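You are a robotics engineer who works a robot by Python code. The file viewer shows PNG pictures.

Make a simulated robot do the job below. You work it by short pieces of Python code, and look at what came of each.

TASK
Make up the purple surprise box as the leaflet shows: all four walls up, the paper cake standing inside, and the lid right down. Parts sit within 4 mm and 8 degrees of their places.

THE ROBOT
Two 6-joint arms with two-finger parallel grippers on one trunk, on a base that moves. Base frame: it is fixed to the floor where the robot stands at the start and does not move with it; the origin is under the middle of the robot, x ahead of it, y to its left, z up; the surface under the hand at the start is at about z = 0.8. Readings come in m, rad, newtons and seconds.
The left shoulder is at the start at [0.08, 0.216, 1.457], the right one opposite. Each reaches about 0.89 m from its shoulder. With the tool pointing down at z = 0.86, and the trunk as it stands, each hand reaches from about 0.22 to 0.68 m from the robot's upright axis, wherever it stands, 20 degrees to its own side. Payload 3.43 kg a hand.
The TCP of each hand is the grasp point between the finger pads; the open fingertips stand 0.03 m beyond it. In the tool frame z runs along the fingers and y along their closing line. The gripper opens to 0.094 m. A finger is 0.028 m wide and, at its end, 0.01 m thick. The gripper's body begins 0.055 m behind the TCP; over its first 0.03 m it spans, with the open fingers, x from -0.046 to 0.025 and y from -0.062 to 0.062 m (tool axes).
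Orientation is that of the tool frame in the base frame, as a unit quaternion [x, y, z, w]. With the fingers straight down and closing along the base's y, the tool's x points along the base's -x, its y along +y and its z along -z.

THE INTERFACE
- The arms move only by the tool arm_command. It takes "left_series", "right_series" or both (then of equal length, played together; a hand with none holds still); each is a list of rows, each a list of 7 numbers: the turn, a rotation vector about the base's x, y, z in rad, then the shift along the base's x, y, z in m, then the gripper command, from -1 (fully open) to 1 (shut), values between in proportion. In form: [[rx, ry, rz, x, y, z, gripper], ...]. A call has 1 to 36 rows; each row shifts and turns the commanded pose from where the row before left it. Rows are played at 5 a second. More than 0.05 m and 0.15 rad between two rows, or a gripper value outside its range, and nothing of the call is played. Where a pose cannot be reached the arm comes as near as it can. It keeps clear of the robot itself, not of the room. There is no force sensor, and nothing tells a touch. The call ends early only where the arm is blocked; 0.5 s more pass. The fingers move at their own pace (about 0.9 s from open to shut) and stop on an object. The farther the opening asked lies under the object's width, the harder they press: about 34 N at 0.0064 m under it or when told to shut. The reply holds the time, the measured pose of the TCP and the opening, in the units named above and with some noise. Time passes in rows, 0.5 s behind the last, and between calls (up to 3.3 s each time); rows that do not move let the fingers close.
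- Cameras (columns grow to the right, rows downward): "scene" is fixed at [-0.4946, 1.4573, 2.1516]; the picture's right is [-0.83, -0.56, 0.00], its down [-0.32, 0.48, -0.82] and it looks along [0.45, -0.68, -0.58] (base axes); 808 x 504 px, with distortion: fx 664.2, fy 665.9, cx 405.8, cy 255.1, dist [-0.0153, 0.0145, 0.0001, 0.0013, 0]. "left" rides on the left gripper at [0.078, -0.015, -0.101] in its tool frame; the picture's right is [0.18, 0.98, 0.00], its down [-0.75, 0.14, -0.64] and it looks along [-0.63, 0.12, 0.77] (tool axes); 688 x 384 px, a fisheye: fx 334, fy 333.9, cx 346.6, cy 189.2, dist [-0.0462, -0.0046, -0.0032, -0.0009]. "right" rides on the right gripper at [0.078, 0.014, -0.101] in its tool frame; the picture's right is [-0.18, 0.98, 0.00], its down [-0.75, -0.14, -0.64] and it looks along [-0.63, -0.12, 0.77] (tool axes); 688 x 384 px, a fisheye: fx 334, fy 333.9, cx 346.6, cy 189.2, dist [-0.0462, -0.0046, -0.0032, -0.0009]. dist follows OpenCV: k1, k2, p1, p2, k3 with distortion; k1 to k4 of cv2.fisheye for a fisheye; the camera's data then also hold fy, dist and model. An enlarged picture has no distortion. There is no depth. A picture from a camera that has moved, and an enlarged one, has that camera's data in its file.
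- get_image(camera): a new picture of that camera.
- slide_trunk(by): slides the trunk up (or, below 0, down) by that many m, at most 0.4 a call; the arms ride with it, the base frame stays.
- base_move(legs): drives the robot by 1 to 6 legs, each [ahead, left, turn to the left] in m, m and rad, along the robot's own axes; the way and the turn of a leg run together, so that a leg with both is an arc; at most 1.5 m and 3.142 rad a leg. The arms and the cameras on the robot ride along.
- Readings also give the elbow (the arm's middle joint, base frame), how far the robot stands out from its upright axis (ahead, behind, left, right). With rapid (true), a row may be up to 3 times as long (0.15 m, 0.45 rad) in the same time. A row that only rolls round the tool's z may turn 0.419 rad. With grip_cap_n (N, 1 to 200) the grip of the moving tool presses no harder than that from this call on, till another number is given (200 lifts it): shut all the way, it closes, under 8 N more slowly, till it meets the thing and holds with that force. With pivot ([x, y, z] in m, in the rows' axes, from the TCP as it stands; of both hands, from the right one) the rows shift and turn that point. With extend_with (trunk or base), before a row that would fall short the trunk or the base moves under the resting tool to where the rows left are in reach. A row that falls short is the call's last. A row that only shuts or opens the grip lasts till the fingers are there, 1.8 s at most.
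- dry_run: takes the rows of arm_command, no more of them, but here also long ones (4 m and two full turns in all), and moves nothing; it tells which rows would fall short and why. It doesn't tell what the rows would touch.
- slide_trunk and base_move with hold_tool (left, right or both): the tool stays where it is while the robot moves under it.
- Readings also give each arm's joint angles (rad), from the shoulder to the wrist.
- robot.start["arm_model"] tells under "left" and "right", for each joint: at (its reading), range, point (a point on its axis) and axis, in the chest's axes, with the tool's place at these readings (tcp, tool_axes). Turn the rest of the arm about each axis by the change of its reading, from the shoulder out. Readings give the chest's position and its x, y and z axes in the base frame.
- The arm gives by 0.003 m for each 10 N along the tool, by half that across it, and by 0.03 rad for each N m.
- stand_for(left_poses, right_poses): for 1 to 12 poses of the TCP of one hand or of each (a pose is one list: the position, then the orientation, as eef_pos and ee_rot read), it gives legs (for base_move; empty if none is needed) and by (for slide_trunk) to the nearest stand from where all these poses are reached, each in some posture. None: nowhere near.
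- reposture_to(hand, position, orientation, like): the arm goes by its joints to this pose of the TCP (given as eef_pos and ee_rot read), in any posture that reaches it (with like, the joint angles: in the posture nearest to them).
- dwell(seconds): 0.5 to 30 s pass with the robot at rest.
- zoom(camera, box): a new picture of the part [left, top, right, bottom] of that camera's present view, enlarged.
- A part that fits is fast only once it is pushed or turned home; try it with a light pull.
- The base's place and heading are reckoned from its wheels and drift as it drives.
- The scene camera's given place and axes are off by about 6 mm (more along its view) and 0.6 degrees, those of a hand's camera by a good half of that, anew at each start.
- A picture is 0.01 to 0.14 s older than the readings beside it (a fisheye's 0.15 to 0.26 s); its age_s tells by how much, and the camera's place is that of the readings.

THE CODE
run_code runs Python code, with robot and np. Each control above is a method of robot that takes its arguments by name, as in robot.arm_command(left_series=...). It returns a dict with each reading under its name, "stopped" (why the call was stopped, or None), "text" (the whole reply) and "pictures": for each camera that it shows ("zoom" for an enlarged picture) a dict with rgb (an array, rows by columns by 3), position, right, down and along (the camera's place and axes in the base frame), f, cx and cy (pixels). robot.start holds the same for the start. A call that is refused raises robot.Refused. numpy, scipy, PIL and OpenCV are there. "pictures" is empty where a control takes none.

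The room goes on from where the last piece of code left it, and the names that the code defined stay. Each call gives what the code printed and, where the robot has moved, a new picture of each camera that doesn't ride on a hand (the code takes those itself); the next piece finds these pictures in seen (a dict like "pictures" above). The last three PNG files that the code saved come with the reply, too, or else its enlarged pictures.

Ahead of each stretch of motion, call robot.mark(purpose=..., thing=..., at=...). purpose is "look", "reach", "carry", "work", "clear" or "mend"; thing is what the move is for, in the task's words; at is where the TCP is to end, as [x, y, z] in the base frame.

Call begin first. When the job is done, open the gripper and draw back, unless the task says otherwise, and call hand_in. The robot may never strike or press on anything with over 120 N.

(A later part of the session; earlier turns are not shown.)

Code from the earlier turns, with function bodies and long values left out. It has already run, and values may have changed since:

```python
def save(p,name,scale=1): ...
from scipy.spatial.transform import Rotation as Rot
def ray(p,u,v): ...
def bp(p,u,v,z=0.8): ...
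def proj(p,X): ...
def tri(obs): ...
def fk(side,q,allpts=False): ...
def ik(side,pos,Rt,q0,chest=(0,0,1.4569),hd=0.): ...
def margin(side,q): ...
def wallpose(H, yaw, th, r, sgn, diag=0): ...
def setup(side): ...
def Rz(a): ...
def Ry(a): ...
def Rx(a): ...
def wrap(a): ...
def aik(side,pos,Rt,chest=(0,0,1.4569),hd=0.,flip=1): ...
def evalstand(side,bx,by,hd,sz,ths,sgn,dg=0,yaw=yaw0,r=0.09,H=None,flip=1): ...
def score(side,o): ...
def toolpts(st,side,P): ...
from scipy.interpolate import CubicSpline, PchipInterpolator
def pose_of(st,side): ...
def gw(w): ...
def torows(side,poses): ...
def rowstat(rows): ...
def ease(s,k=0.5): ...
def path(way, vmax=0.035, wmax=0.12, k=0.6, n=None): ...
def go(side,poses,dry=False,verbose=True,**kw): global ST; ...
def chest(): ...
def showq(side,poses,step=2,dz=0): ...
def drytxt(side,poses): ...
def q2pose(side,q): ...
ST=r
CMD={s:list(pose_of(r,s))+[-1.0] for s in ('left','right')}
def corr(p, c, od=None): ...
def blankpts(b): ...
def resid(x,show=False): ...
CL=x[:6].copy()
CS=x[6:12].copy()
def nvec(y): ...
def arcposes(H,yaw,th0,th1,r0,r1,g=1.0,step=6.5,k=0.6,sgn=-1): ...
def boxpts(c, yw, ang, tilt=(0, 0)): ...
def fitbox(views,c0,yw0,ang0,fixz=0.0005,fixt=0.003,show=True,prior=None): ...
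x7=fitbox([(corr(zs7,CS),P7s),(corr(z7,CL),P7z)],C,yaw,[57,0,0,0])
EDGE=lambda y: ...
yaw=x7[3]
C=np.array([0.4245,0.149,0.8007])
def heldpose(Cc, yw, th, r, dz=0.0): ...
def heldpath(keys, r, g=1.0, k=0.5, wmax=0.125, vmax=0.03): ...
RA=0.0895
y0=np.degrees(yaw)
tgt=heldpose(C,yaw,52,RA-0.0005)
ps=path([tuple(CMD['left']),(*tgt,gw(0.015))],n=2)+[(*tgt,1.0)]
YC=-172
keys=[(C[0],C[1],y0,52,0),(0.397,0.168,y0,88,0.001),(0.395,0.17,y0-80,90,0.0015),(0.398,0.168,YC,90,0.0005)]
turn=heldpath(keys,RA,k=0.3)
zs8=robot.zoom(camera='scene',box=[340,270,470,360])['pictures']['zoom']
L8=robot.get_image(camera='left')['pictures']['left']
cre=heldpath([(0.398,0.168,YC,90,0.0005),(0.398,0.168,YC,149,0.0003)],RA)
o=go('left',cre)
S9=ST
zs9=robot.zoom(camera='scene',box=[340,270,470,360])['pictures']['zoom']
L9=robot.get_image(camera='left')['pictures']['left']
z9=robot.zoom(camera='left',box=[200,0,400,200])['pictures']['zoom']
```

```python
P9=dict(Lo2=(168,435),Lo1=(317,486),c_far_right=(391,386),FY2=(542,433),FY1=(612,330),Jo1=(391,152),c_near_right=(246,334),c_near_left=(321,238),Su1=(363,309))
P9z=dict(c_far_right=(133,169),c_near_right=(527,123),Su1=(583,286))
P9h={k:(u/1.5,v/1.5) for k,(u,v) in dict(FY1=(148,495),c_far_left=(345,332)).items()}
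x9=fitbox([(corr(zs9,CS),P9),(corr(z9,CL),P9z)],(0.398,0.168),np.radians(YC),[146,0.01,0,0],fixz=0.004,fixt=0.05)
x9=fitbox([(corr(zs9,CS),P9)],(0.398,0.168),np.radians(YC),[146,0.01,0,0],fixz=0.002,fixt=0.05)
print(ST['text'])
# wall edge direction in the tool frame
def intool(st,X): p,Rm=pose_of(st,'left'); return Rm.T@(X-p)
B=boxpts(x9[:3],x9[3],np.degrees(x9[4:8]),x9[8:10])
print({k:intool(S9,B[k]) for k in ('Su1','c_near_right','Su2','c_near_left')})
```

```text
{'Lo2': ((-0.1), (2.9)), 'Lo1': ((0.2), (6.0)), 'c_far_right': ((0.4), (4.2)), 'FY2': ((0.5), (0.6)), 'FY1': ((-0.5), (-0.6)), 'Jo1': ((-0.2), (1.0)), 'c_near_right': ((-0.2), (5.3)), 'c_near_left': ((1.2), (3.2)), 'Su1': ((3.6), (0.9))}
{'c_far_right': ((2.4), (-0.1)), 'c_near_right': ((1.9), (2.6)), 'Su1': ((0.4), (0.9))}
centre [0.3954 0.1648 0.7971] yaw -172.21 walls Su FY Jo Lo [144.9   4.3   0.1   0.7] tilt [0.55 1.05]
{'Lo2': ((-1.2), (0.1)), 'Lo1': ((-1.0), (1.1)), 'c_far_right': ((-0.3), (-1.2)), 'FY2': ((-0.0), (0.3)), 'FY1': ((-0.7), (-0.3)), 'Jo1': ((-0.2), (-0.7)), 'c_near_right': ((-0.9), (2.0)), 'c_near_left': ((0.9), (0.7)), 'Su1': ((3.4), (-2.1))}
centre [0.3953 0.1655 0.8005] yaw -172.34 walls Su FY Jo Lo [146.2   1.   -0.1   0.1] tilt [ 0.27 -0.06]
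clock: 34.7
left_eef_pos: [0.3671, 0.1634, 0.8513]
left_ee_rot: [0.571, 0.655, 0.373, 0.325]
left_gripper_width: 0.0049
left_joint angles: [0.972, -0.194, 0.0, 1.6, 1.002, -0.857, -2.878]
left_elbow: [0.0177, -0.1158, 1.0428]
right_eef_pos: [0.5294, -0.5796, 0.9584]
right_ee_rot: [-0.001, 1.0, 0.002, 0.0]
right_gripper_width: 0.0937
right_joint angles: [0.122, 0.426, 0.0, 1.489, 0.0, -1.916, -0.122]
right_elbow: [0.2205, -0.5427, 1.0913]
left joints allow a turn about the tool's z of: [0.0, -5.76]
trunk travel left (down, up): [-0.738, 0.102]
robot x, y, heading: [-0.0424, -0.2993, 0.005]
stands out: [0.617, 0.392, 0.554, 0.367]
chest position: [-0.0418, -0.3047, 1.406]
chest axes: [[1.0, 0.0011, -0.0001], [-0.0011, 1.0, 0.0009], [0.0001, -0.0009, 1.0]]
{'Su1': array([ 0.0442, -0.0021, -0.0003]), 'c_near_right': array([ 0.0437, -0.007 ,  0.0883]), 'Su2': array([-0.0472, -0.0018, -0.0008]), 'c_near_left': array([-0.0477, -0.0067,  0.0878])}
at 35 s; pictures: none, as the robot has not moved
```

```python
YA=-188.5
back=heldpath([(0.398,0.168,YC,149,0.0003),(0.401,0.167,YC-5,115,0.0005),(0.404,0.165,YA,89,0.0005)],RA)
robot.mark(purpose='work',thing='first wall of the purple surprise box (ease back upright)',at=[float(x) for x in back[-1][0]])
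o=go('left',back+[(back[-1][0],back[-1][1],gw(0.045))]); S10=ST
zs10=robot.zoom(camera='scene',box=[340,270,470,360])['pictures']['zoom']; save(zs10,'a.png')
L10=robot.get_image(camera='left')['pictures']['left']; save(L10,'l.png',1.5)
z10=robot.zoom(camera='left',box=[180,0,440,260])['pictures']['zoom']; save(z10,'b.png',1.5)
```

```text
(12, np.float64(0.122), np.float64(0.0112)) stopped: None pos [0.4484 0.1577 0.8935] err [-0.0017 -0.0004  0.0028] [ 0.0013 -0.0034  0.0011] w 0.0447 q [0.531, 0.354, 0.0, 1.384, -0.01, -1.749, -2.251] chest [-0.0425, -0.3047, 1.4069]
at 38 s; pictures: scene, a.png, l.png, b.png
```

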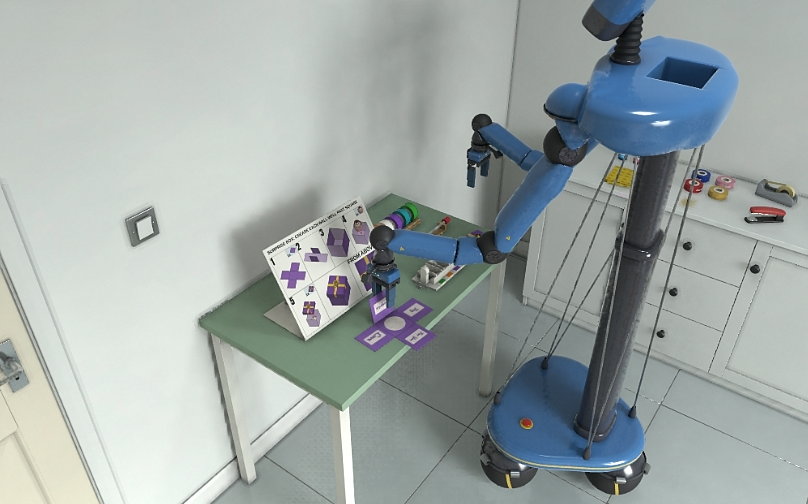

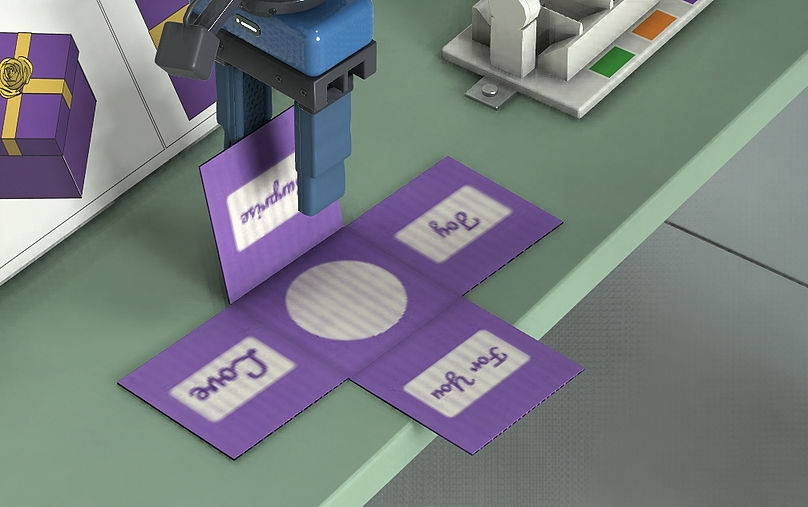

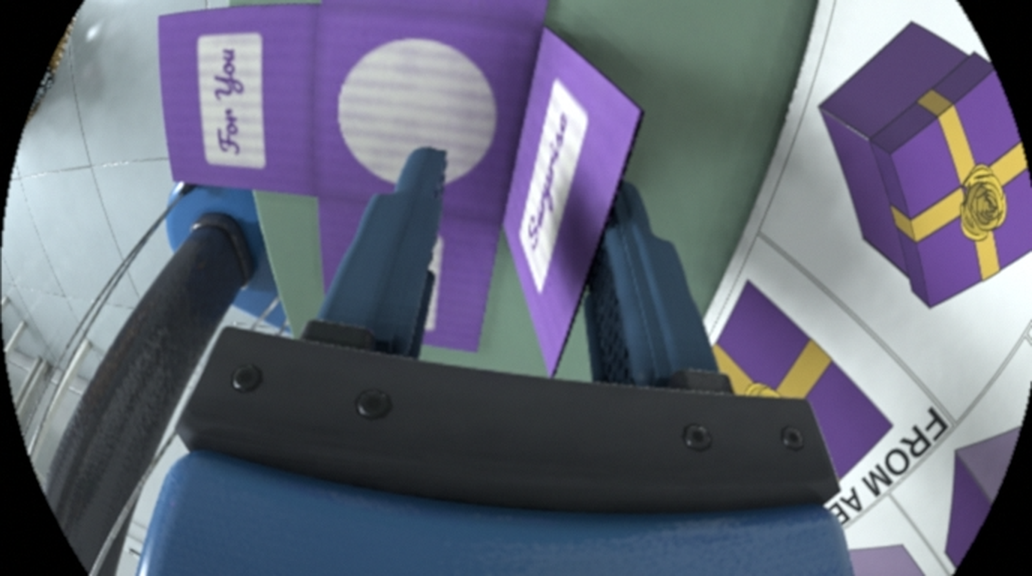

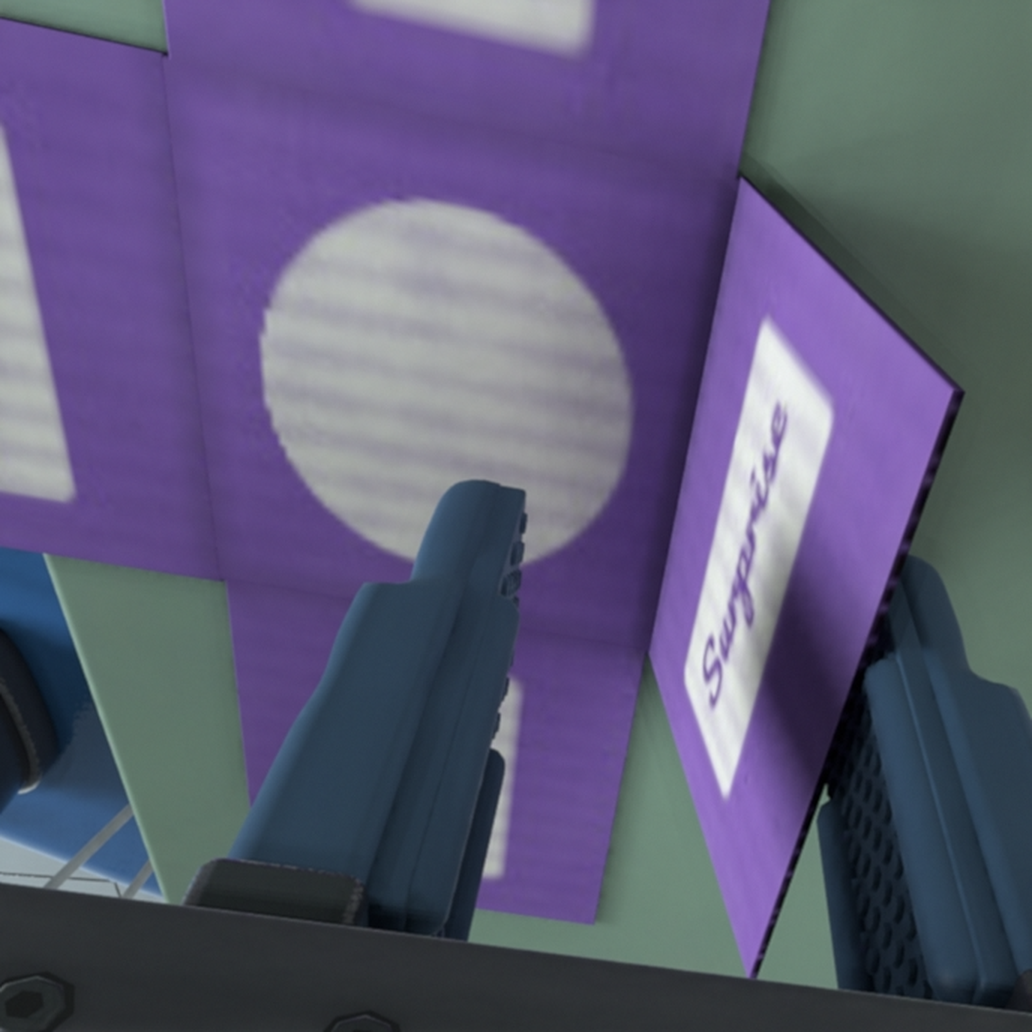

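```python
P10=dict(Lo2=(117,383),Lo1=(234,459),c_far_right=(349,378),FY2=(472,455),FY1=(585,370),c_far_left=(463,295),Jo2=(564,222),Jo1=(448,156),c_near_right=(230,304),Su1=(199,166))
P10z={k:(u/1.5,v/1.5) for k,(u,v) in dict(c_far_right=(166,55),c_near_right=(741,176),Su1=(953,391),Su2=(750,977),c_near_left=(649,653),Jo1=(594,924),c_far_left=(226,581)).items()}
fitbox([(corr(z10,CL),P10z)],(0.404,0.165),np.radians(YA),[77,0,0,0],fixz=0.002)
fitbox([(corr(zs10,CS),P10)],(0.404,0.165),np.radians(YA),[77,0,0,0])
x10=fitbox([(corr(zs10,CS),P10),(corr(z10,CL),P10z)],(0.404,0.165),np.radians(YA),[77,0,0,0])
B=boxpts(x10[:3],x10[3],np.degrees(x10[4:8]),x10[8:10])
print({k:intool(S10,B[k]) for k in ('Su1','c_near_right','Su2','c_near_left')})
```

```text
{'c_far_right': ((1.6), (-0.4)), 'c_near_right': ((-1.9), (-0.3)), 'Su1': ((0.4), (-0.0)), 'Su2': ((-0.5), (2.1)), 'c_near_left': ((-0.9), (-1.3)), 'Jo1': ((1.3), (-0.7)), 'c_far_left': ((0.1), (0.2))}
centre [0.4005 0.1611 0.8002] yaw -188.51 walls Su FY Jo Lo [77.   0.   0.1  0. ] tilt [ 0.07 -0.06]
{'Lo2': ((-0.9), (-0.0)), 'Lo1': ((-0.0), (1.3)), 'c_far_right': ((-0.6), (-0.2)), 'FY2': ((0.5), (0.3)), 'FY1': ((0.2), (-0.7)), 'c_far_left': ((-1.2), (0.8)), 'Jo2': ((0.6), (-0.4)), 'Jo1': ((0.1), (-0.6)), 'c_near_right': ((0.9), (0.4)), 'Su1': ((0.4), (-1.2))}
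centre [0.4036 0.1619 0.801 ] yaw -188.59 walls Su FY Jo Lo [76.  -0.  -0.1  0.1] tilt [-0.05 -0.02]
{'Lo2': ((1.9), (0.5)), 'Lo1': ((2.7), (1.6)), 'c_far_right': ((2.3), (0.3)), 'FY2': ((3.4), (0.6)), 'FY1': ((3.3), (-0.4)), 'c_far_left': ((1.8), (1.4)), 'Jo2': ((3.8), (0.0)), 'Jo1': ((3.4), (0.1)), 'c_near_right': ((3.9), (1.2)), 'Su1': ((7.0), (0.8))}
{'c_far_right': ((3.1), (-4.4)), 'c_near_right': ((3.4), (-2.3)), 'Su1': ((2.7), (-0.5)), 'Su2': ((-1.5), (4.9)), 'c_near_left': ((1.9), (-1.2)), 'Jo1': ((2.8), (-0.3)), 'c_far_left': ((0.9), (-0.3))}
centre [0.4016 0.1619 0.8015] yaw -188.67 walls Su FY Jo Lo [78.  -0.   0.1  0.2] tilt [-0.05 -0.23]
{'Su1': array([0.0427, 0.0162, 0.0052]), 'c_near_right': array([ 0.0427, -0.0013,  0.0922]), 'Su2': array([-0.0487,  0.0158,  0.0052]), 'c_near_left': array([-0.0487, -0.0017,  0.0922])}
at 38 s; pictures: none, as the robot has not moved
```

```python
def resync(side):
    p,Rm=pose_of(ST,side); CMD[side][0]=p.copy()
def tippose(Cc,yw,th,thg,w,rc=0.0595,lat=0.0):
    # outer fingertip's inner corner on the wall's outer face at radius rc; hand at angle thg; opening w
    n=nvec(yw); up=np.array([0,0,1.]); Hh=np.array([Cc[0],Cc[1],0.8007])-0.045*n
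    t=np.radians(th); rad=-n*np.cos(t)+up*np.sin(t); out=-n*np.sin(t)-up*np.cos(t)
    _,Rt=wallpose(Hh,yw,np.radians(thg),0.09,-1)
    be=np.radians(th-thg)
    off=0.00075+0.0016*max(0,1-be/0.25)+(0.0085*np.sin(be-np.pi/2) if be>np.pi/2 else 0)
    P=Hh+rad*rc+out*off
    return P-Rt@np.array([0,w/2,0.03])+lat*Rt[:,0],Rt
def wneed(th,thg,s=0.030):
    be=np.radians(min(th-thg,90)); return 0.0047+s*np.sin(be)
def presspath(Cc,yw,keys,n,wmaxx=0.038,lat=0.,rc=0.0595,back=False,k=0.4):
    # keys: (theta, theta_hand) from the pinch to the deepest point
    K=np.array(keys,float); t=np.r_[0,np.cumsum(np.maximum(np.abs(np.diff(K[:,0]))*1.6,np.abs(np.diff(K[:,1]))))]
    sp=PchipInterpolator(t,K); V=[sp(ease(i/n,k)*t[-1]) for i in range(n+1)]
    if back: V=V[::-1]
    need=[min(wmaxx,wneed(*v)+0.004*min(1,(v[0]-v[1])/8)) for v in V]
    out=[]
    if not back:
        wc=[0.0047]
        for i in range(1,n+1):
            w=need[min(i+2,n)]
            wc.append(wc[-1] if w<=wc[-1]+0.0005 else min(max(w,wc[-1]+0.0036),wmaxx+0.0035))
        for i in range(1,n+1): out.append((*tippose(Cc,yw,*V[i],wc[i-1],rc,lat),gw(wc[i])))
    else:
        wc=[(1-CMD['left'][2])*0.047]
        for i in range(1,n+1):
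            w=need[i]; wc.append(w if w<wc[-1]-0.0036 else wc[-1])
        wc[-1]=0.0047
        for i in range(1,n+1): out.append((*tippose(Cc,yw,*V[i],wc[i-1],rc,lat),gw(wc[i]) if i<n else 1.0))
        out.append((*tippose(Cc,yw,*V[n],0.0047,rc,lat),1.0))
    return out,V,wc
CA=np.array([0.4015,0.1615]); YA=-188.6
resync('left')
tgt=heldpose(CA,np.radians(YA),77,RA)
grab=path([tuple(CMD['left']),(*tgt,gw(0.018))],n=3)+[(*tgt,1.0)]
sw=heldpath([(*CA,YA,77,0),(*CA,YA,136,0)],RA)
KA=[(136,136),(140,115),(150,95),(162,88)]
pr,V,wc=presspath(CA,np.radians(YA),KA,12)
for v,w,p in zip(V[1:],wc[1:],pr): print(v,round(w,4),p[0])
print(sw[-1][0]); showq('left',sw+pr,3)
print(drytxt('left',grab+sw+pr),rowstat(torows('left',grab+sw+pr)))
```

```text
[136.2377 132.5162] 0.0163 [0.3831 0.1643 0.8638]
[136.8404 128.1963] 0.0199 [0.3793 0.1649 0.861 ]
[137.8637 123.2075] 0.0235 [0.3784 0.165  0.8608]
[139.256 117.717] 0.0276 [0.3778 0.1651 0.8612]
[141.0364 111.7015] 0.0312 [0.3771 0.1652 0.8615]
[143.8206 104.8454] 0.0348 [0.3764 0.1653 0.8614]
[147.1868  98.6018] 0.0348 [0.3755 0.1654 0.8606]
[150.5132  94.5129] 0.0384 [0.3757 0.1654 0.8592]
[153.7211  91.7424] 0.0384 [0.3737 0.1657 0.8571]
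[156.8244  89.673 ] 0.0384 [0.3734 0.1658 0.8549]
[159.644   88.4567] 0.0384 [0.3729 0.1658 0.8526]
[162.  88.] 0.0384 [0.3723 0.1659 0.8505]
[0.3823 0.1644 0.8629]
[0.4608 0.1525 0.8889] tip [0.4558 0.1533 0.8594] [ 0.4753  0.4651  0.      1.1943 -0.1008 -1.7948 -2.2132] 0.605
[0.4358 0.1563 0.8896] tip [0.4392 0.1558 0.8598] [ 0.5836  0.2686  0.      1.4987  0.0775 -1.6814 -2.2939] 0.549
[0.4066 0.1607 0.8809] tip [0.4198 0.1587 0.854 ] [ 0.7541  0.0768  0.      1.6596  0.3603 -1.4473 -2.4685] 0.515
[0.3861 0.1638 0.8665] tip [0.4061 0.1608 0.8445] [ 0.9104 -0.0266  0.      1.6305  0.6702 -1.2603 -2.7302] 0.521
[0.3793 0.1649 0.861 ] tip [0.3977 0.1621 0.8374] [ 0.8971 -0.0204  0.      1.6384  0.5905 -1.2963 -2.6891] 0.519
[0.3771 0.1652 0.8615] tip [0.3881 0.1635 0.8336] [ 0.7845  0.0513  0.      1.6506  0.3037 -1.4748 -2.5013] 0.517
[0.3757 0.1654 0.8592] tip [0.378  0.1651 0.8293] [ 0.6706  0.156   0.      1.558   0.0579 -1.6601 -2.3861] 0.537
[0.3729 0.1658 0.8526] tip [0.3721 0.1659 0.8226] [ 0.6381  0.1929  0.      1.4907 -0.0193 -1.7026 -2.3627] 0.551
[0.3723 0.1659 0.8505] tip [0.3713 0.1661 0.8205] [ 0.6364  0.1951  0.      1.4809 -0.0249 -1.7006 -2.3615] 0.553
every row is in reach (27, np.float64(0.12), np.float64(0.0104))
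at 38 s; pictures: scene
```

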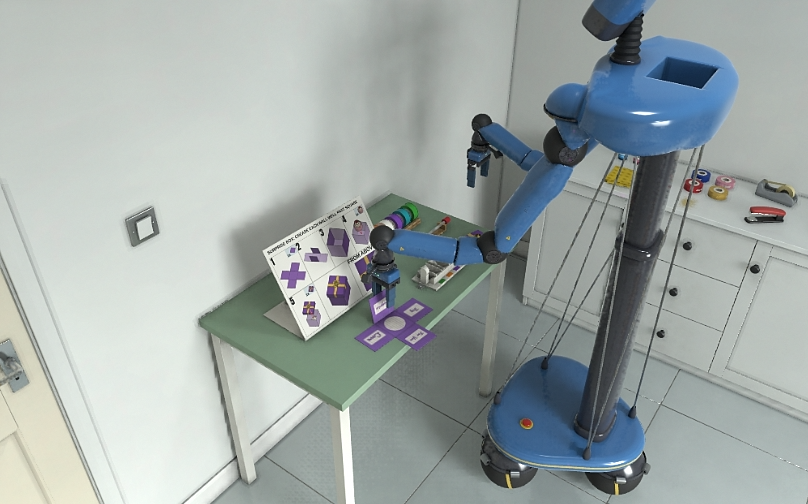

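```python
robot.mark(purpose='work',thing='first wall of the purple surprise box (crease it nearly flat)',at=[float(x) for x in pr[-1][0]])
o=go('left',grab); assert o['left_gripper_width']<0.008 and not o['stopped']
o=go('left',sw+pr); S11=ST
zs11=robot.zoom(camera='scene',box=[340,270,470,360])['pictures']['zoom']; save(zs11,'a.png')
L11=robot.get_image(camera='left')['pictures']['left']; save(L11,'l.png',1.5)
z11=robot.zoom(camera='left',box=[230,0,490,260])['pictures']['zoom']; save(z11,'b.png',1.5)
```

```text
(4, np.float64(0.088), np.float64(0.0082)) stopped: None pos [0.4666 0.1501 0.885 ] err [ 0.0007 -0.0017 -0.0029] [ 0.0012 -0.0038  0.0003] w 0.0048 q [0.454, 0.51, 0.0, 1.101, -0.131, -1.794, -2.194] chest [-0.0425, -0.3047, 1.4069]
(23, np.float64(0.12), np.float64(0.0104)) stopped: None pos [0.3783 0.1637 0.8651] err [ 0.006  -0.0022  0.0146] [-0.0009 -0.0518 -0.0057] w 0.0398 q [0.641, 0.19, 0.0, 1.525, 0.007, -1.703, -2.368] chest [-0.0442, -0.3073, 1.4069]
at 45 s; pictures: scene, a.png, l.png, b.png
```

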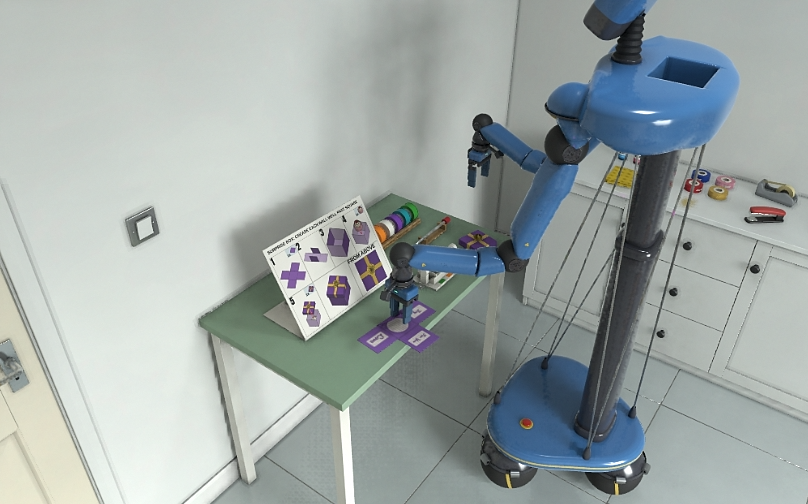

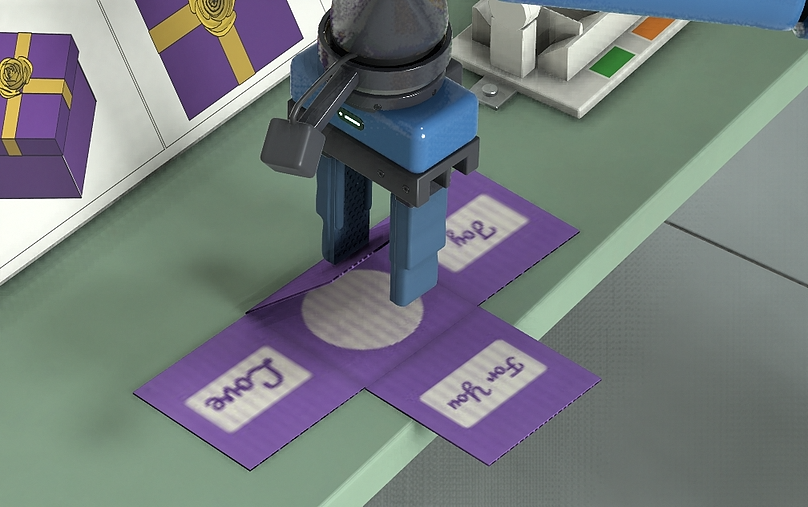

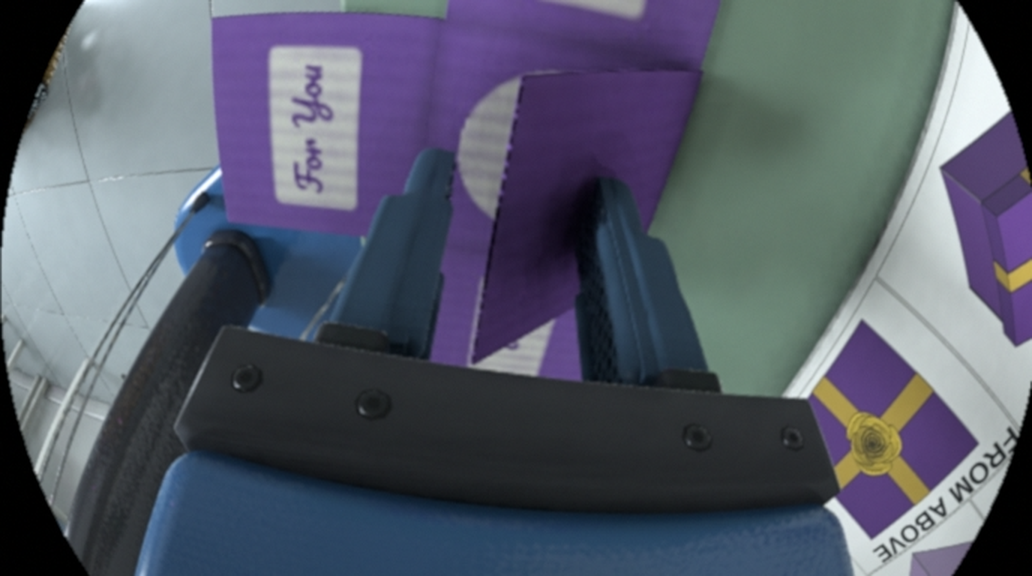

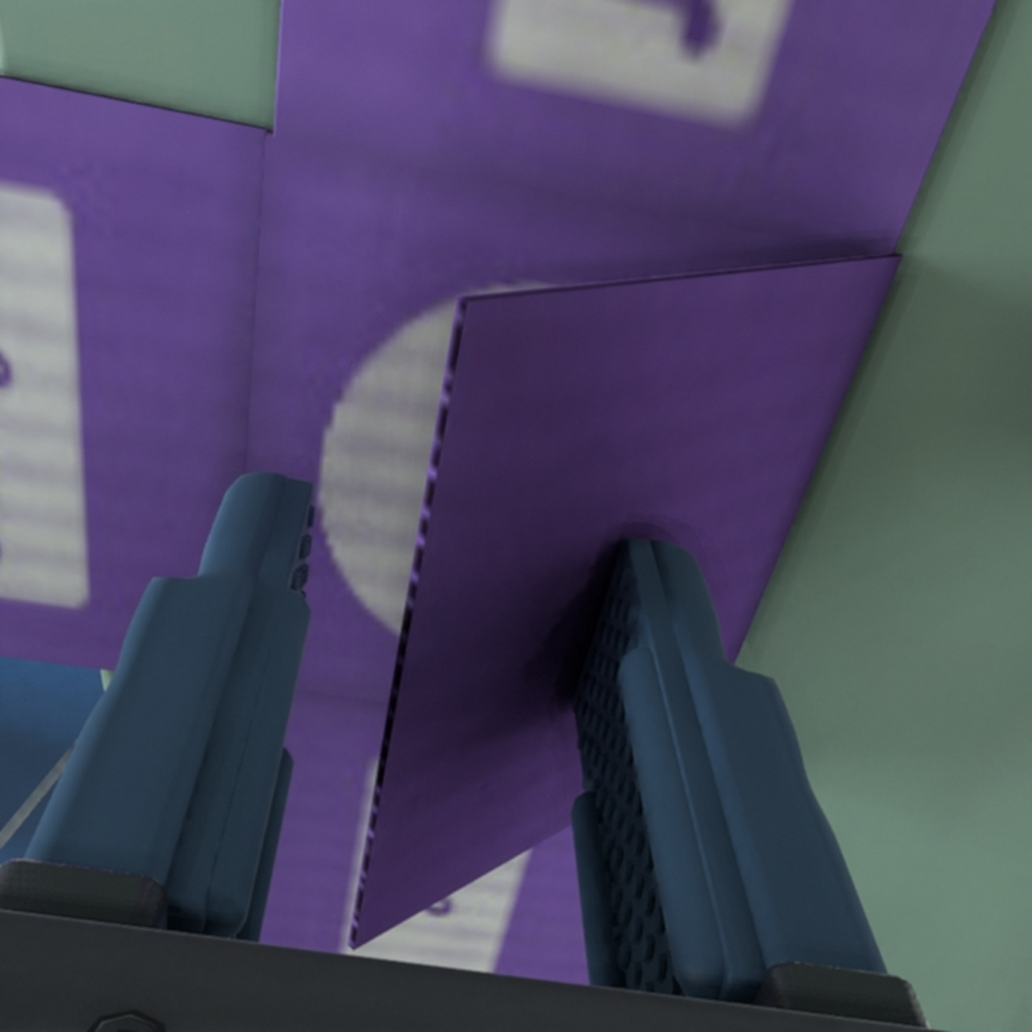

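```python
P11=dict(Lo2=(133,393),Lo1=(250,469),c_far_right=(365,388),FY2=(489,465),FY1=(602,380),c_far_left=(479,305),Jo2=(580,232),c_near_right=(246,313),Su1=(331,281))
P11z={k:(u/1.5,v/1.5) for k,(u,v) in dict(c_far_right=(270,131),c_near_right=(895,254),Su1=(459,297),Su2=(350,947)).items()}
P11h={k:(u/1.5,v/1.5) for k,(u,v) in dict(FY2=(213,17),FY1=(226,220)).items()}
fitbox([(corr(z11,CL),P11z),(corr(L11,CL),P11h)],(0.39,0.165),np.radians(YA),[145,0,0,0],fixz=0.002)
fitbox([(corr(zs11,CS),P11)],(0.39,0.165),np.radians(YA),[145,0,0,0])
x11=fitbox([(corr(zs11,CS),P11),(corr(z11,CL),P11z)],(0.39,0.165),np.radians(YA),[145,0,0,0])
print(ST['text'])
print('outer tip',toolpts(S11,'left',[[0,0.02,0.03],[0,-0.02,0.03]]))
```

```text
{'c_far_right': ((2.8), (-1.4)), 'c_near_right': ((-1.2), (-1.7)), 'Su1': ((-0.6), (0.8)), 'Su2': ((-1.7), (2.0))}
{'FY2': ((0.3), (-0.1)), 'FY1': ((2.7), (0.5))}
centre [0.3888 0.1633 0.7997] yaw -188.8 walls Su FY Jo Lo [136.2   0.1   0.   -0. ] tilt [ 0.07 -0.13]
{'Lo2': ((-1.4), (-0.6)), 'Lo1': ((-0.1), (1.5)), 'c_far_right': ((-0.4), (-0.5)), 'FY2': ((0.2), (0.8)), 'FY1': ((0.1), (-0.7)), 'c_far_left': ((-0.9), (0.3)), 'Jo2': ((1.1), (-1.1)), 'c_near_right': ((0.6), (0.5)), 'Su1': ((0.9), (-0.5))}
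centre [0.392  0.1634 0.801 ] yaw -188.72 walls Su FY Jo Lo [136.6   0.   -0.1   0.1] tilt [-0.07 -0.02]
{'Lo2': ((1.5), (0.6)), 'Lo1': ((2.8), (2.3)), 'c_far_right': ((2.7), (0.8)), 'FY2': ((3.3), (1.4)), 'FY1': ((3.4), (0.1)), 'c_far_left': ((2.4), (1.7)), 'Jo2': ((4.5), (0.2)), 'c_near_right': ((3.7), (2.2)), 'Su1': ((4.3), (1.7))}
{'c_far_right': ((5.7), (-2.2)), 'c_near_right': ((5.8), (-1.8)), 'Su1': ((0.4), (0.1)), 'Su2': ((-1.5), (3.1))}
centre [0.3896 0.1638 0.8013] yaw -188.81 walls Su FY Jo Lo [137.1   0.1  -0.    0.2] tilt [-0.11 -0.3 ]
clock: 44.5
left_eef_pos: [0.3783, 0.1637, 0.8651]
left_ee_rot: [0.76, 0.65, 0.008, 0.004]
left_gripper_width: 0.0398
left_joint angles: [0.641, 0.19, 0.0, 1.525, 0.007, -1.703, -2.368]
left_elbow: [0.1207, -0.0249, 1.0583]
right_eef_pos: [0.5272, -0.5827, 0.96]
right_ee_rot: [0.0, 1.0, 0.002, 0.001]
right_gripper_width: 0.0937
right_joint angles: [0.122, 0.426, 0.0, 1.491, 0.0, -1.916, -0.122]
right_elbow: [0.2199, -0.5427, 1.0931]
left joints allow a turn about the tool's z of: [0.524, -5.236]
trunk travel left (down, up): [-0.738, 0.102]
robot x, y, heading: [-0.0424, -0.2994, 0.005]
stands out: [0.616, 0.392, 0.571, 0.367]
chest position: [-0.0442, -0.3073, 1.4069]
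chest axes: [[1.0, 0.0009, 0.0014], [-0.0009, 1.0, 0.0035], [-0.0014, -0.0035, 1.0]]
outer tip [[0.3986 0.1607 0.8354]
 [0.3591 0.1669 0.8348]]
at 45 s; pictures: none, as the robot has not moved
```

```python
L12=robot.get_image(camera='left')['pictures']['left']; print(L11['position'],L12['position'],L11['along'],L12['along'])
zs12=robot.zoom(camera='scene',box=[370,290,430,340])['pictures']['zoom']; save(zs12,'a.png',1.5)
z12=robot.zoom(camera='left',box=[400,10,500,110])['pictures']['zoom']; save(z12,'b.png')
zs12b=robot.zoom(camera='scene',box=[370,150,680,400])['pictures']['zoom']; save(zs12b,'c.png',1.5)
```

```text
[0.3738 0.2433 0.9672] [0.3738 0.2433 0.9672] [ 0.0306 -0.6386 -0.769 ] [ 0.0306 -0.6386 -0.769 ]
at 45 s; pictures: a.png, b.png, c.png
```

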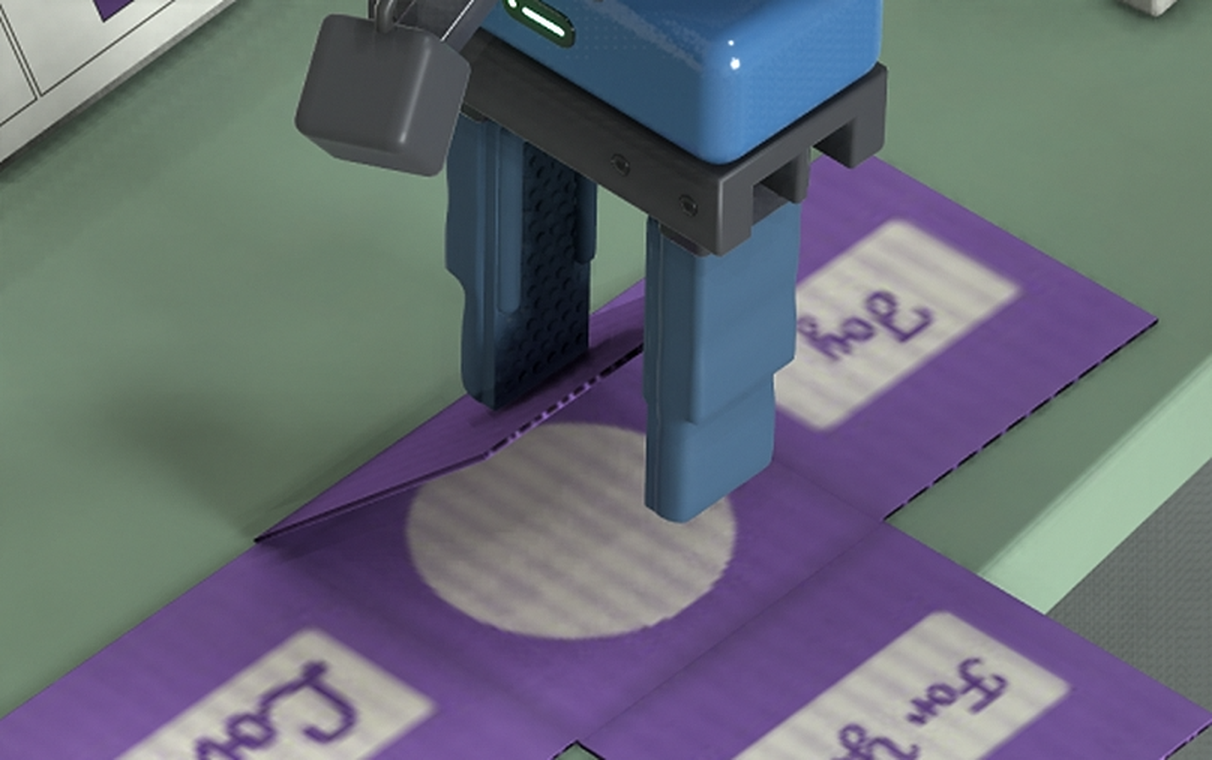

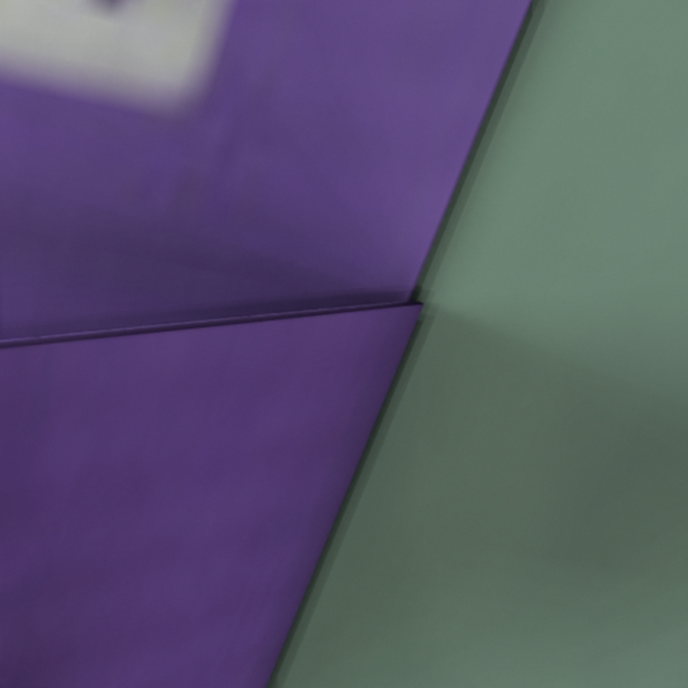

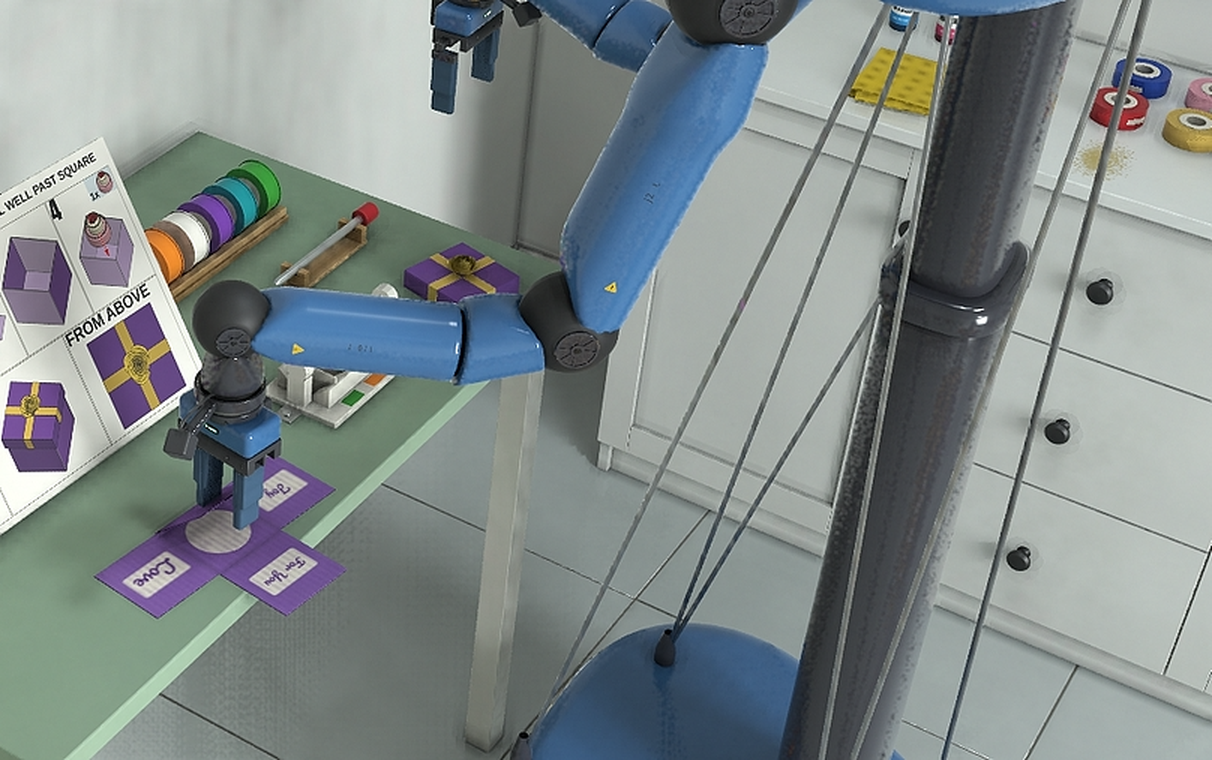

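```python
CMD['left'][0]=CMD['left'][0]+np.array([0.0017,0.0004,-0.0028])   # undo my re-sync: the arm keeps its own last aim
pm,Rmm=pose_of(ST,'left')
robot.mark(purpose='mend',thing='first wall of the purple surprise box (ease the force off)',at=[float(x) for x in pm])
g0=CMD['left'][2]
ps=path([tuple(CMD['left']),(pm+[0,0,-0.001],Rmm,g0)],n=3)
o=go('left',ps); S13=ST
z13=robot.zoom(camera='left',box=[230,0,490,260])['pictures']['zoom']; save(z13,'b.png',1.5)
zs13=robot.zoom(camera='scene',box=[340,270,470,360])['pictures']['zoom']; save(zs13,'a.png')
print(ST['chest axes'])
```

```text
(3, np.float64(0.022), np.float64(0.0073)) stopped: None pos [0.3782 0.1635 0.8684] err [-0.0001 -0.0002  0.0043] [-0.0013 -0.0169 -0.    ] w 0.0387 q [0.642, 0.171, 0.0, 1.566, 0.019, -1.709, -2.368] chest [-0.0437, -0.3035, 1.4077]
[[1.0, 0.0017, 0.0001], [-0.0017, 1.0, 0.0007], [-0.0001, -0.0007, 1.0]]
at 46 s; pictures: scene, b.png, a.png
```

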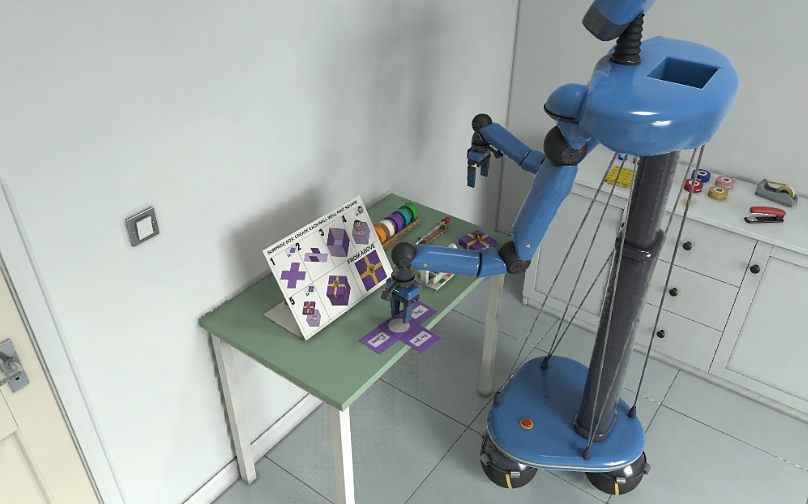

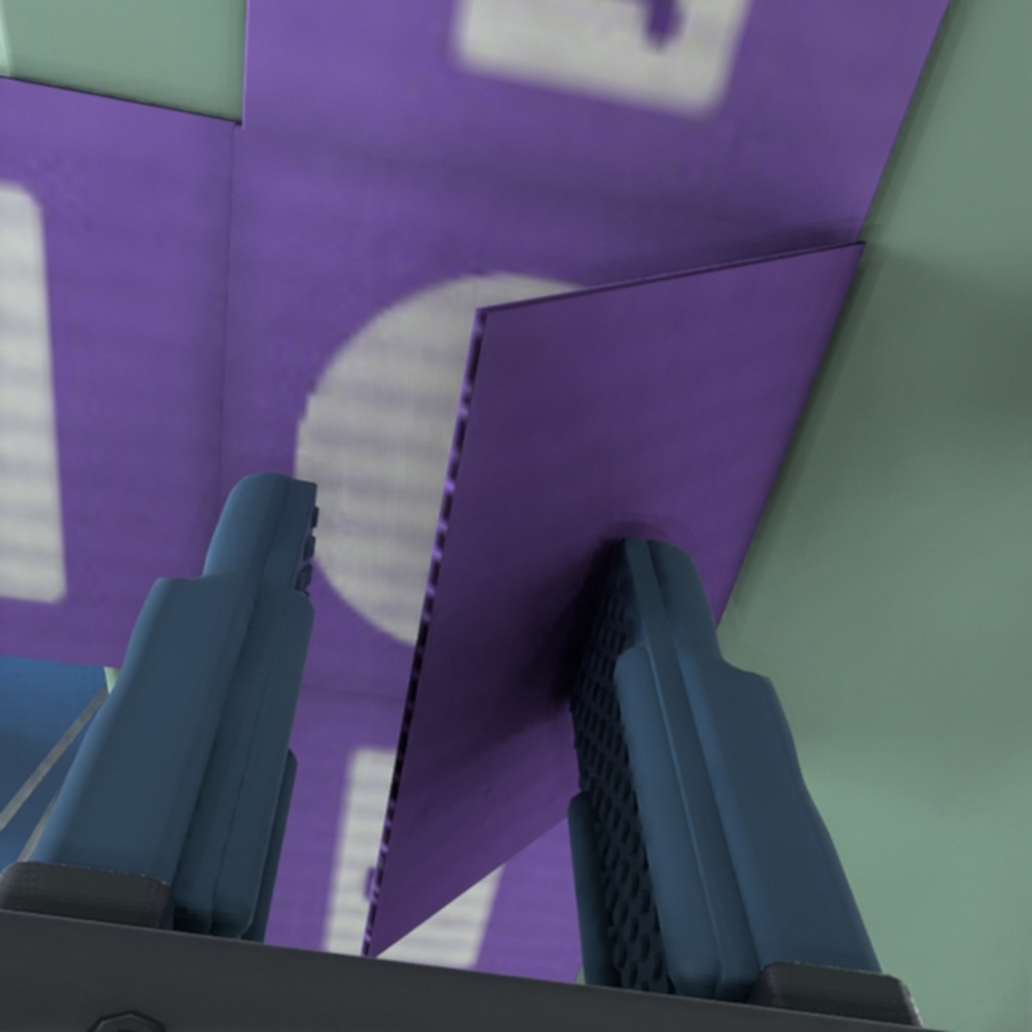

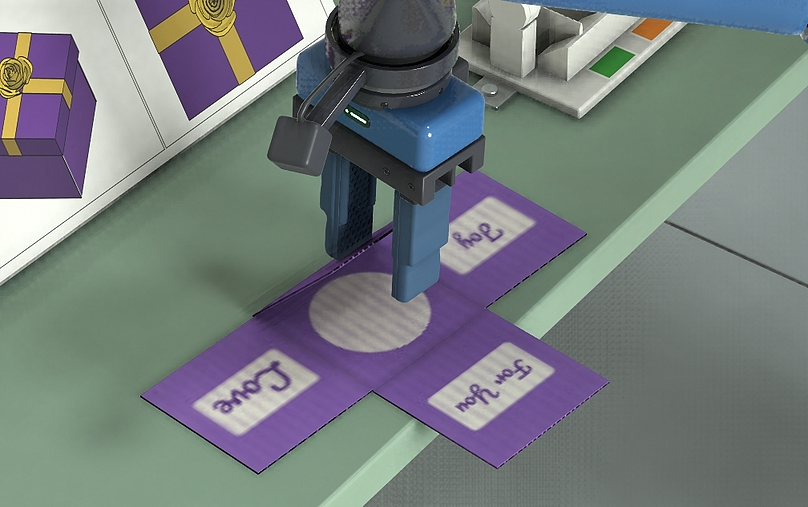

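```python
o=robot.dwell(seconds=1.5); ST=o; S14=o
p,Rm=pose_of(o,'left'); print(p,p-CMD['left'][0],Rot.from_matrix(Rm@CMD['left'][1].T).as_rotvec(),o['left_gripper_width'],o['chest position'],o['left_joint angles'])
z14=robot.zoom(camera='left',box=[230,0,490,260])['pictures']['zoom']; save(z14,'b.png',1.5)
z14b=robot.zoom(camera='left',box=[360,90,450,190])['pictures']['zoom']; save(z14b,'c.png',1.2)
zs14=robot.zoom(camera='scene',box=[370,290,430,340])['pictures']['zoom']; save(zs14,'a.png',1.5)
```

```text
[0.3783 0.1633 0.8682] [ 0.     -0.0004  0.0041] [ 0.0002 -0.0156 -0.    ] 0.0387 [-0.0436, -0.3034, 1.4078] [0.641, 0.171, 0.0, 1.566, 0.016, -1.709, -2.368]
at 47 s; pictures: scene, b.png, c.png, a.png
```

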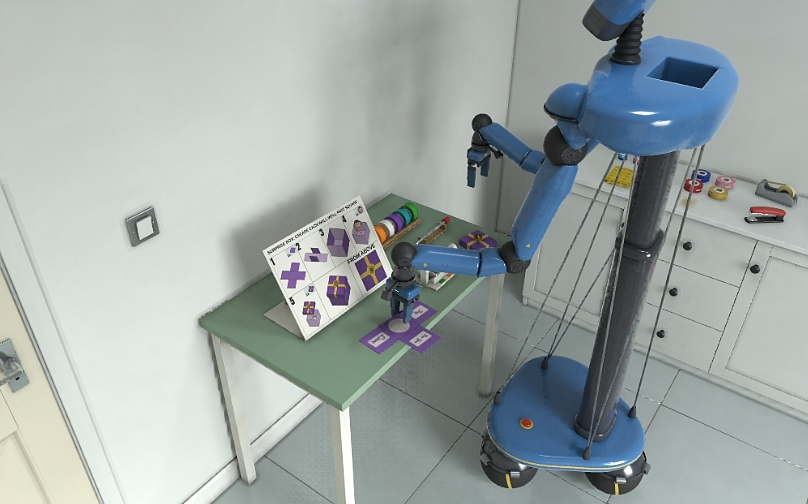

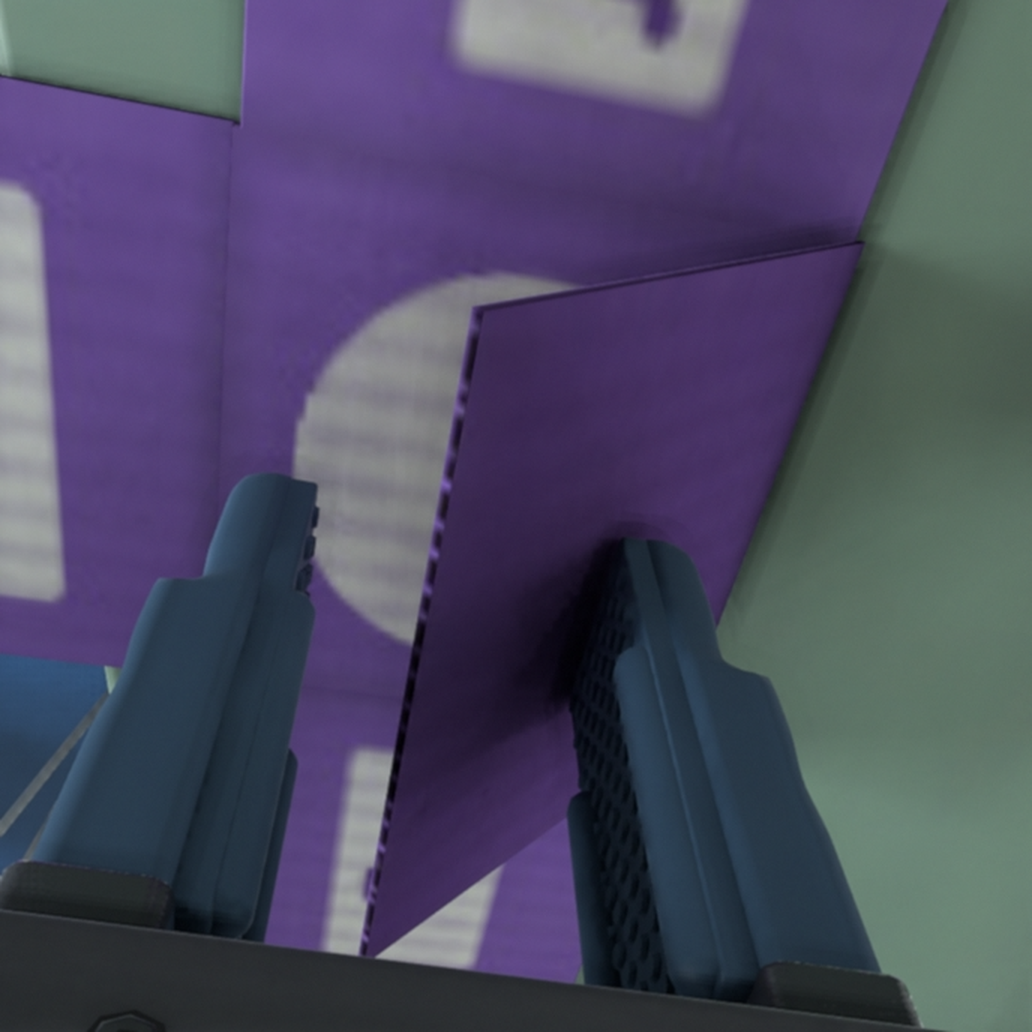

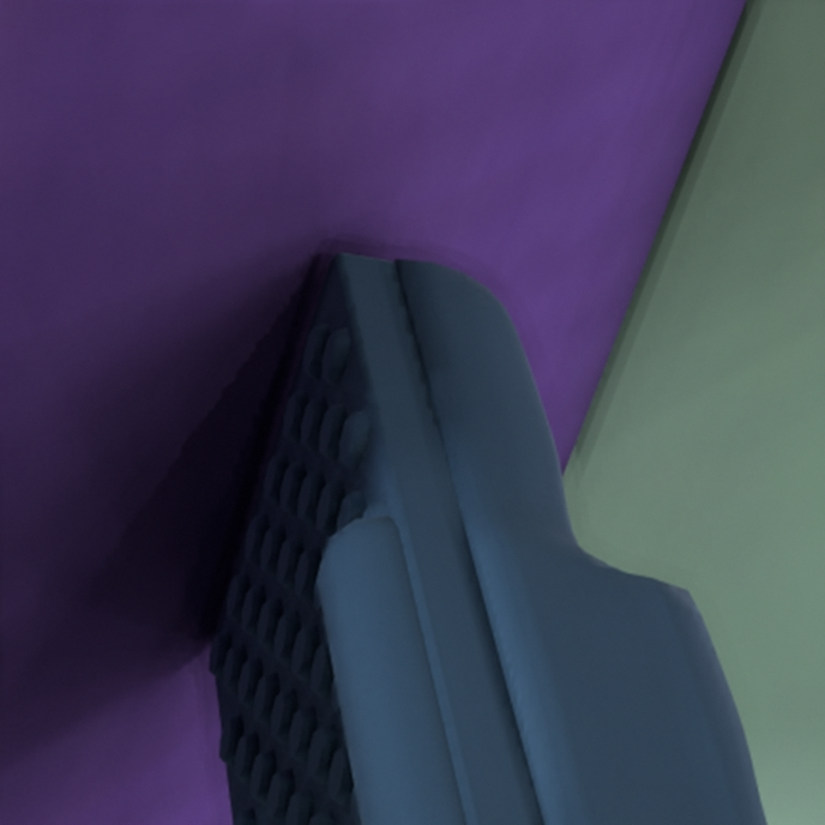

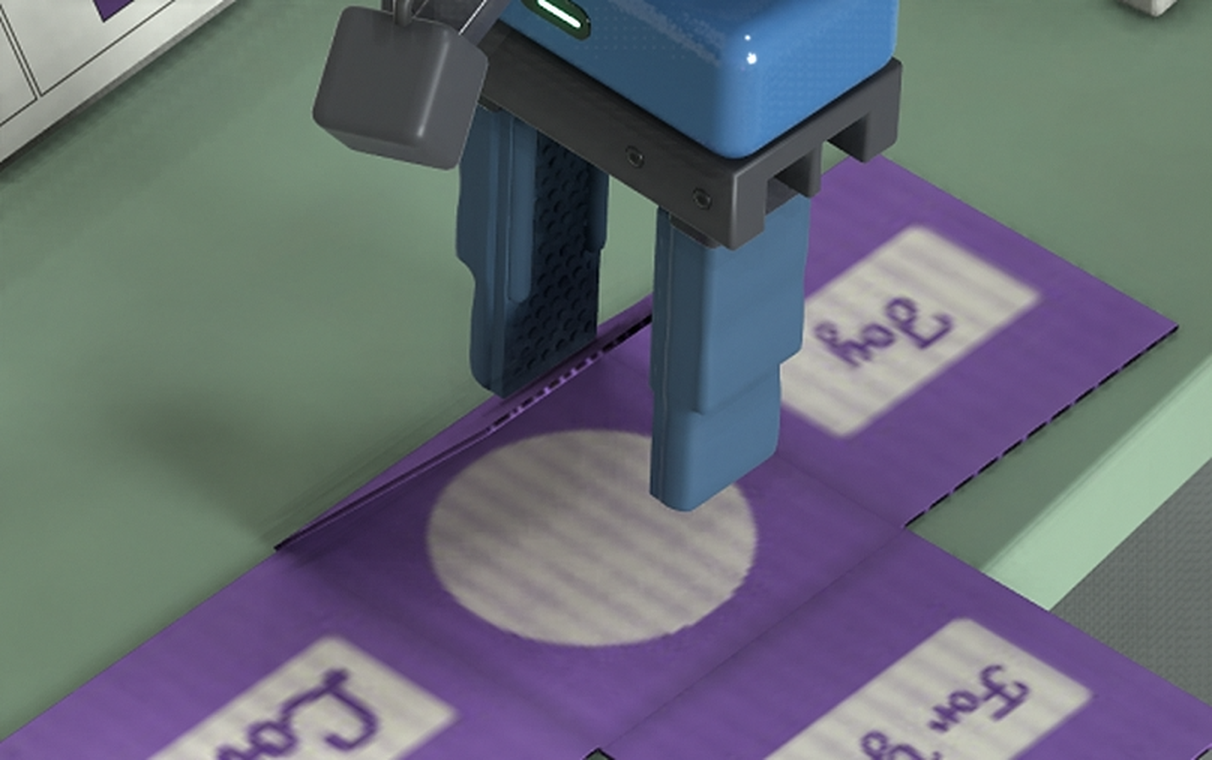

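```python
p0,R0_,g0=CMD['left']; w0=(1-g0)*0.047; ws=[w0,w0+0.006,w0+0.012,w0+0.018,w0+0.018]
ps=[(p0-R0_[:,1]*(ws[i-1]-w0)/2,R0_,gw(ws[i])) for i in range(1,5)]
o=go('left',ps); S15=ST
z15=robot.zoom(camera='left',box=[230,0,490,260])['pictures']['zoom']; save(z15,'b.png',1.5)
zs15=robot.zoom(camera='scene',box=[340,270,470,360])['pictures']['zoom']; save(zs15,'a.png')
```

```text
(4, np.float64(0.0), np.float64(0.003)) stopped: None pos [0.3669 0.1642 0.862 ] err [-0.0025 -0.0009 -0.002 ] [-0.0004 -0.0056 -0.    ] w 0.0567 q [0.654, 0.152, 0.0, 1.576, 0.012, -1.707, -2.382] chest [-0.0426, -0.3035, 1.4075]
at 48 s; pictures: scene, b.png, a.png
```

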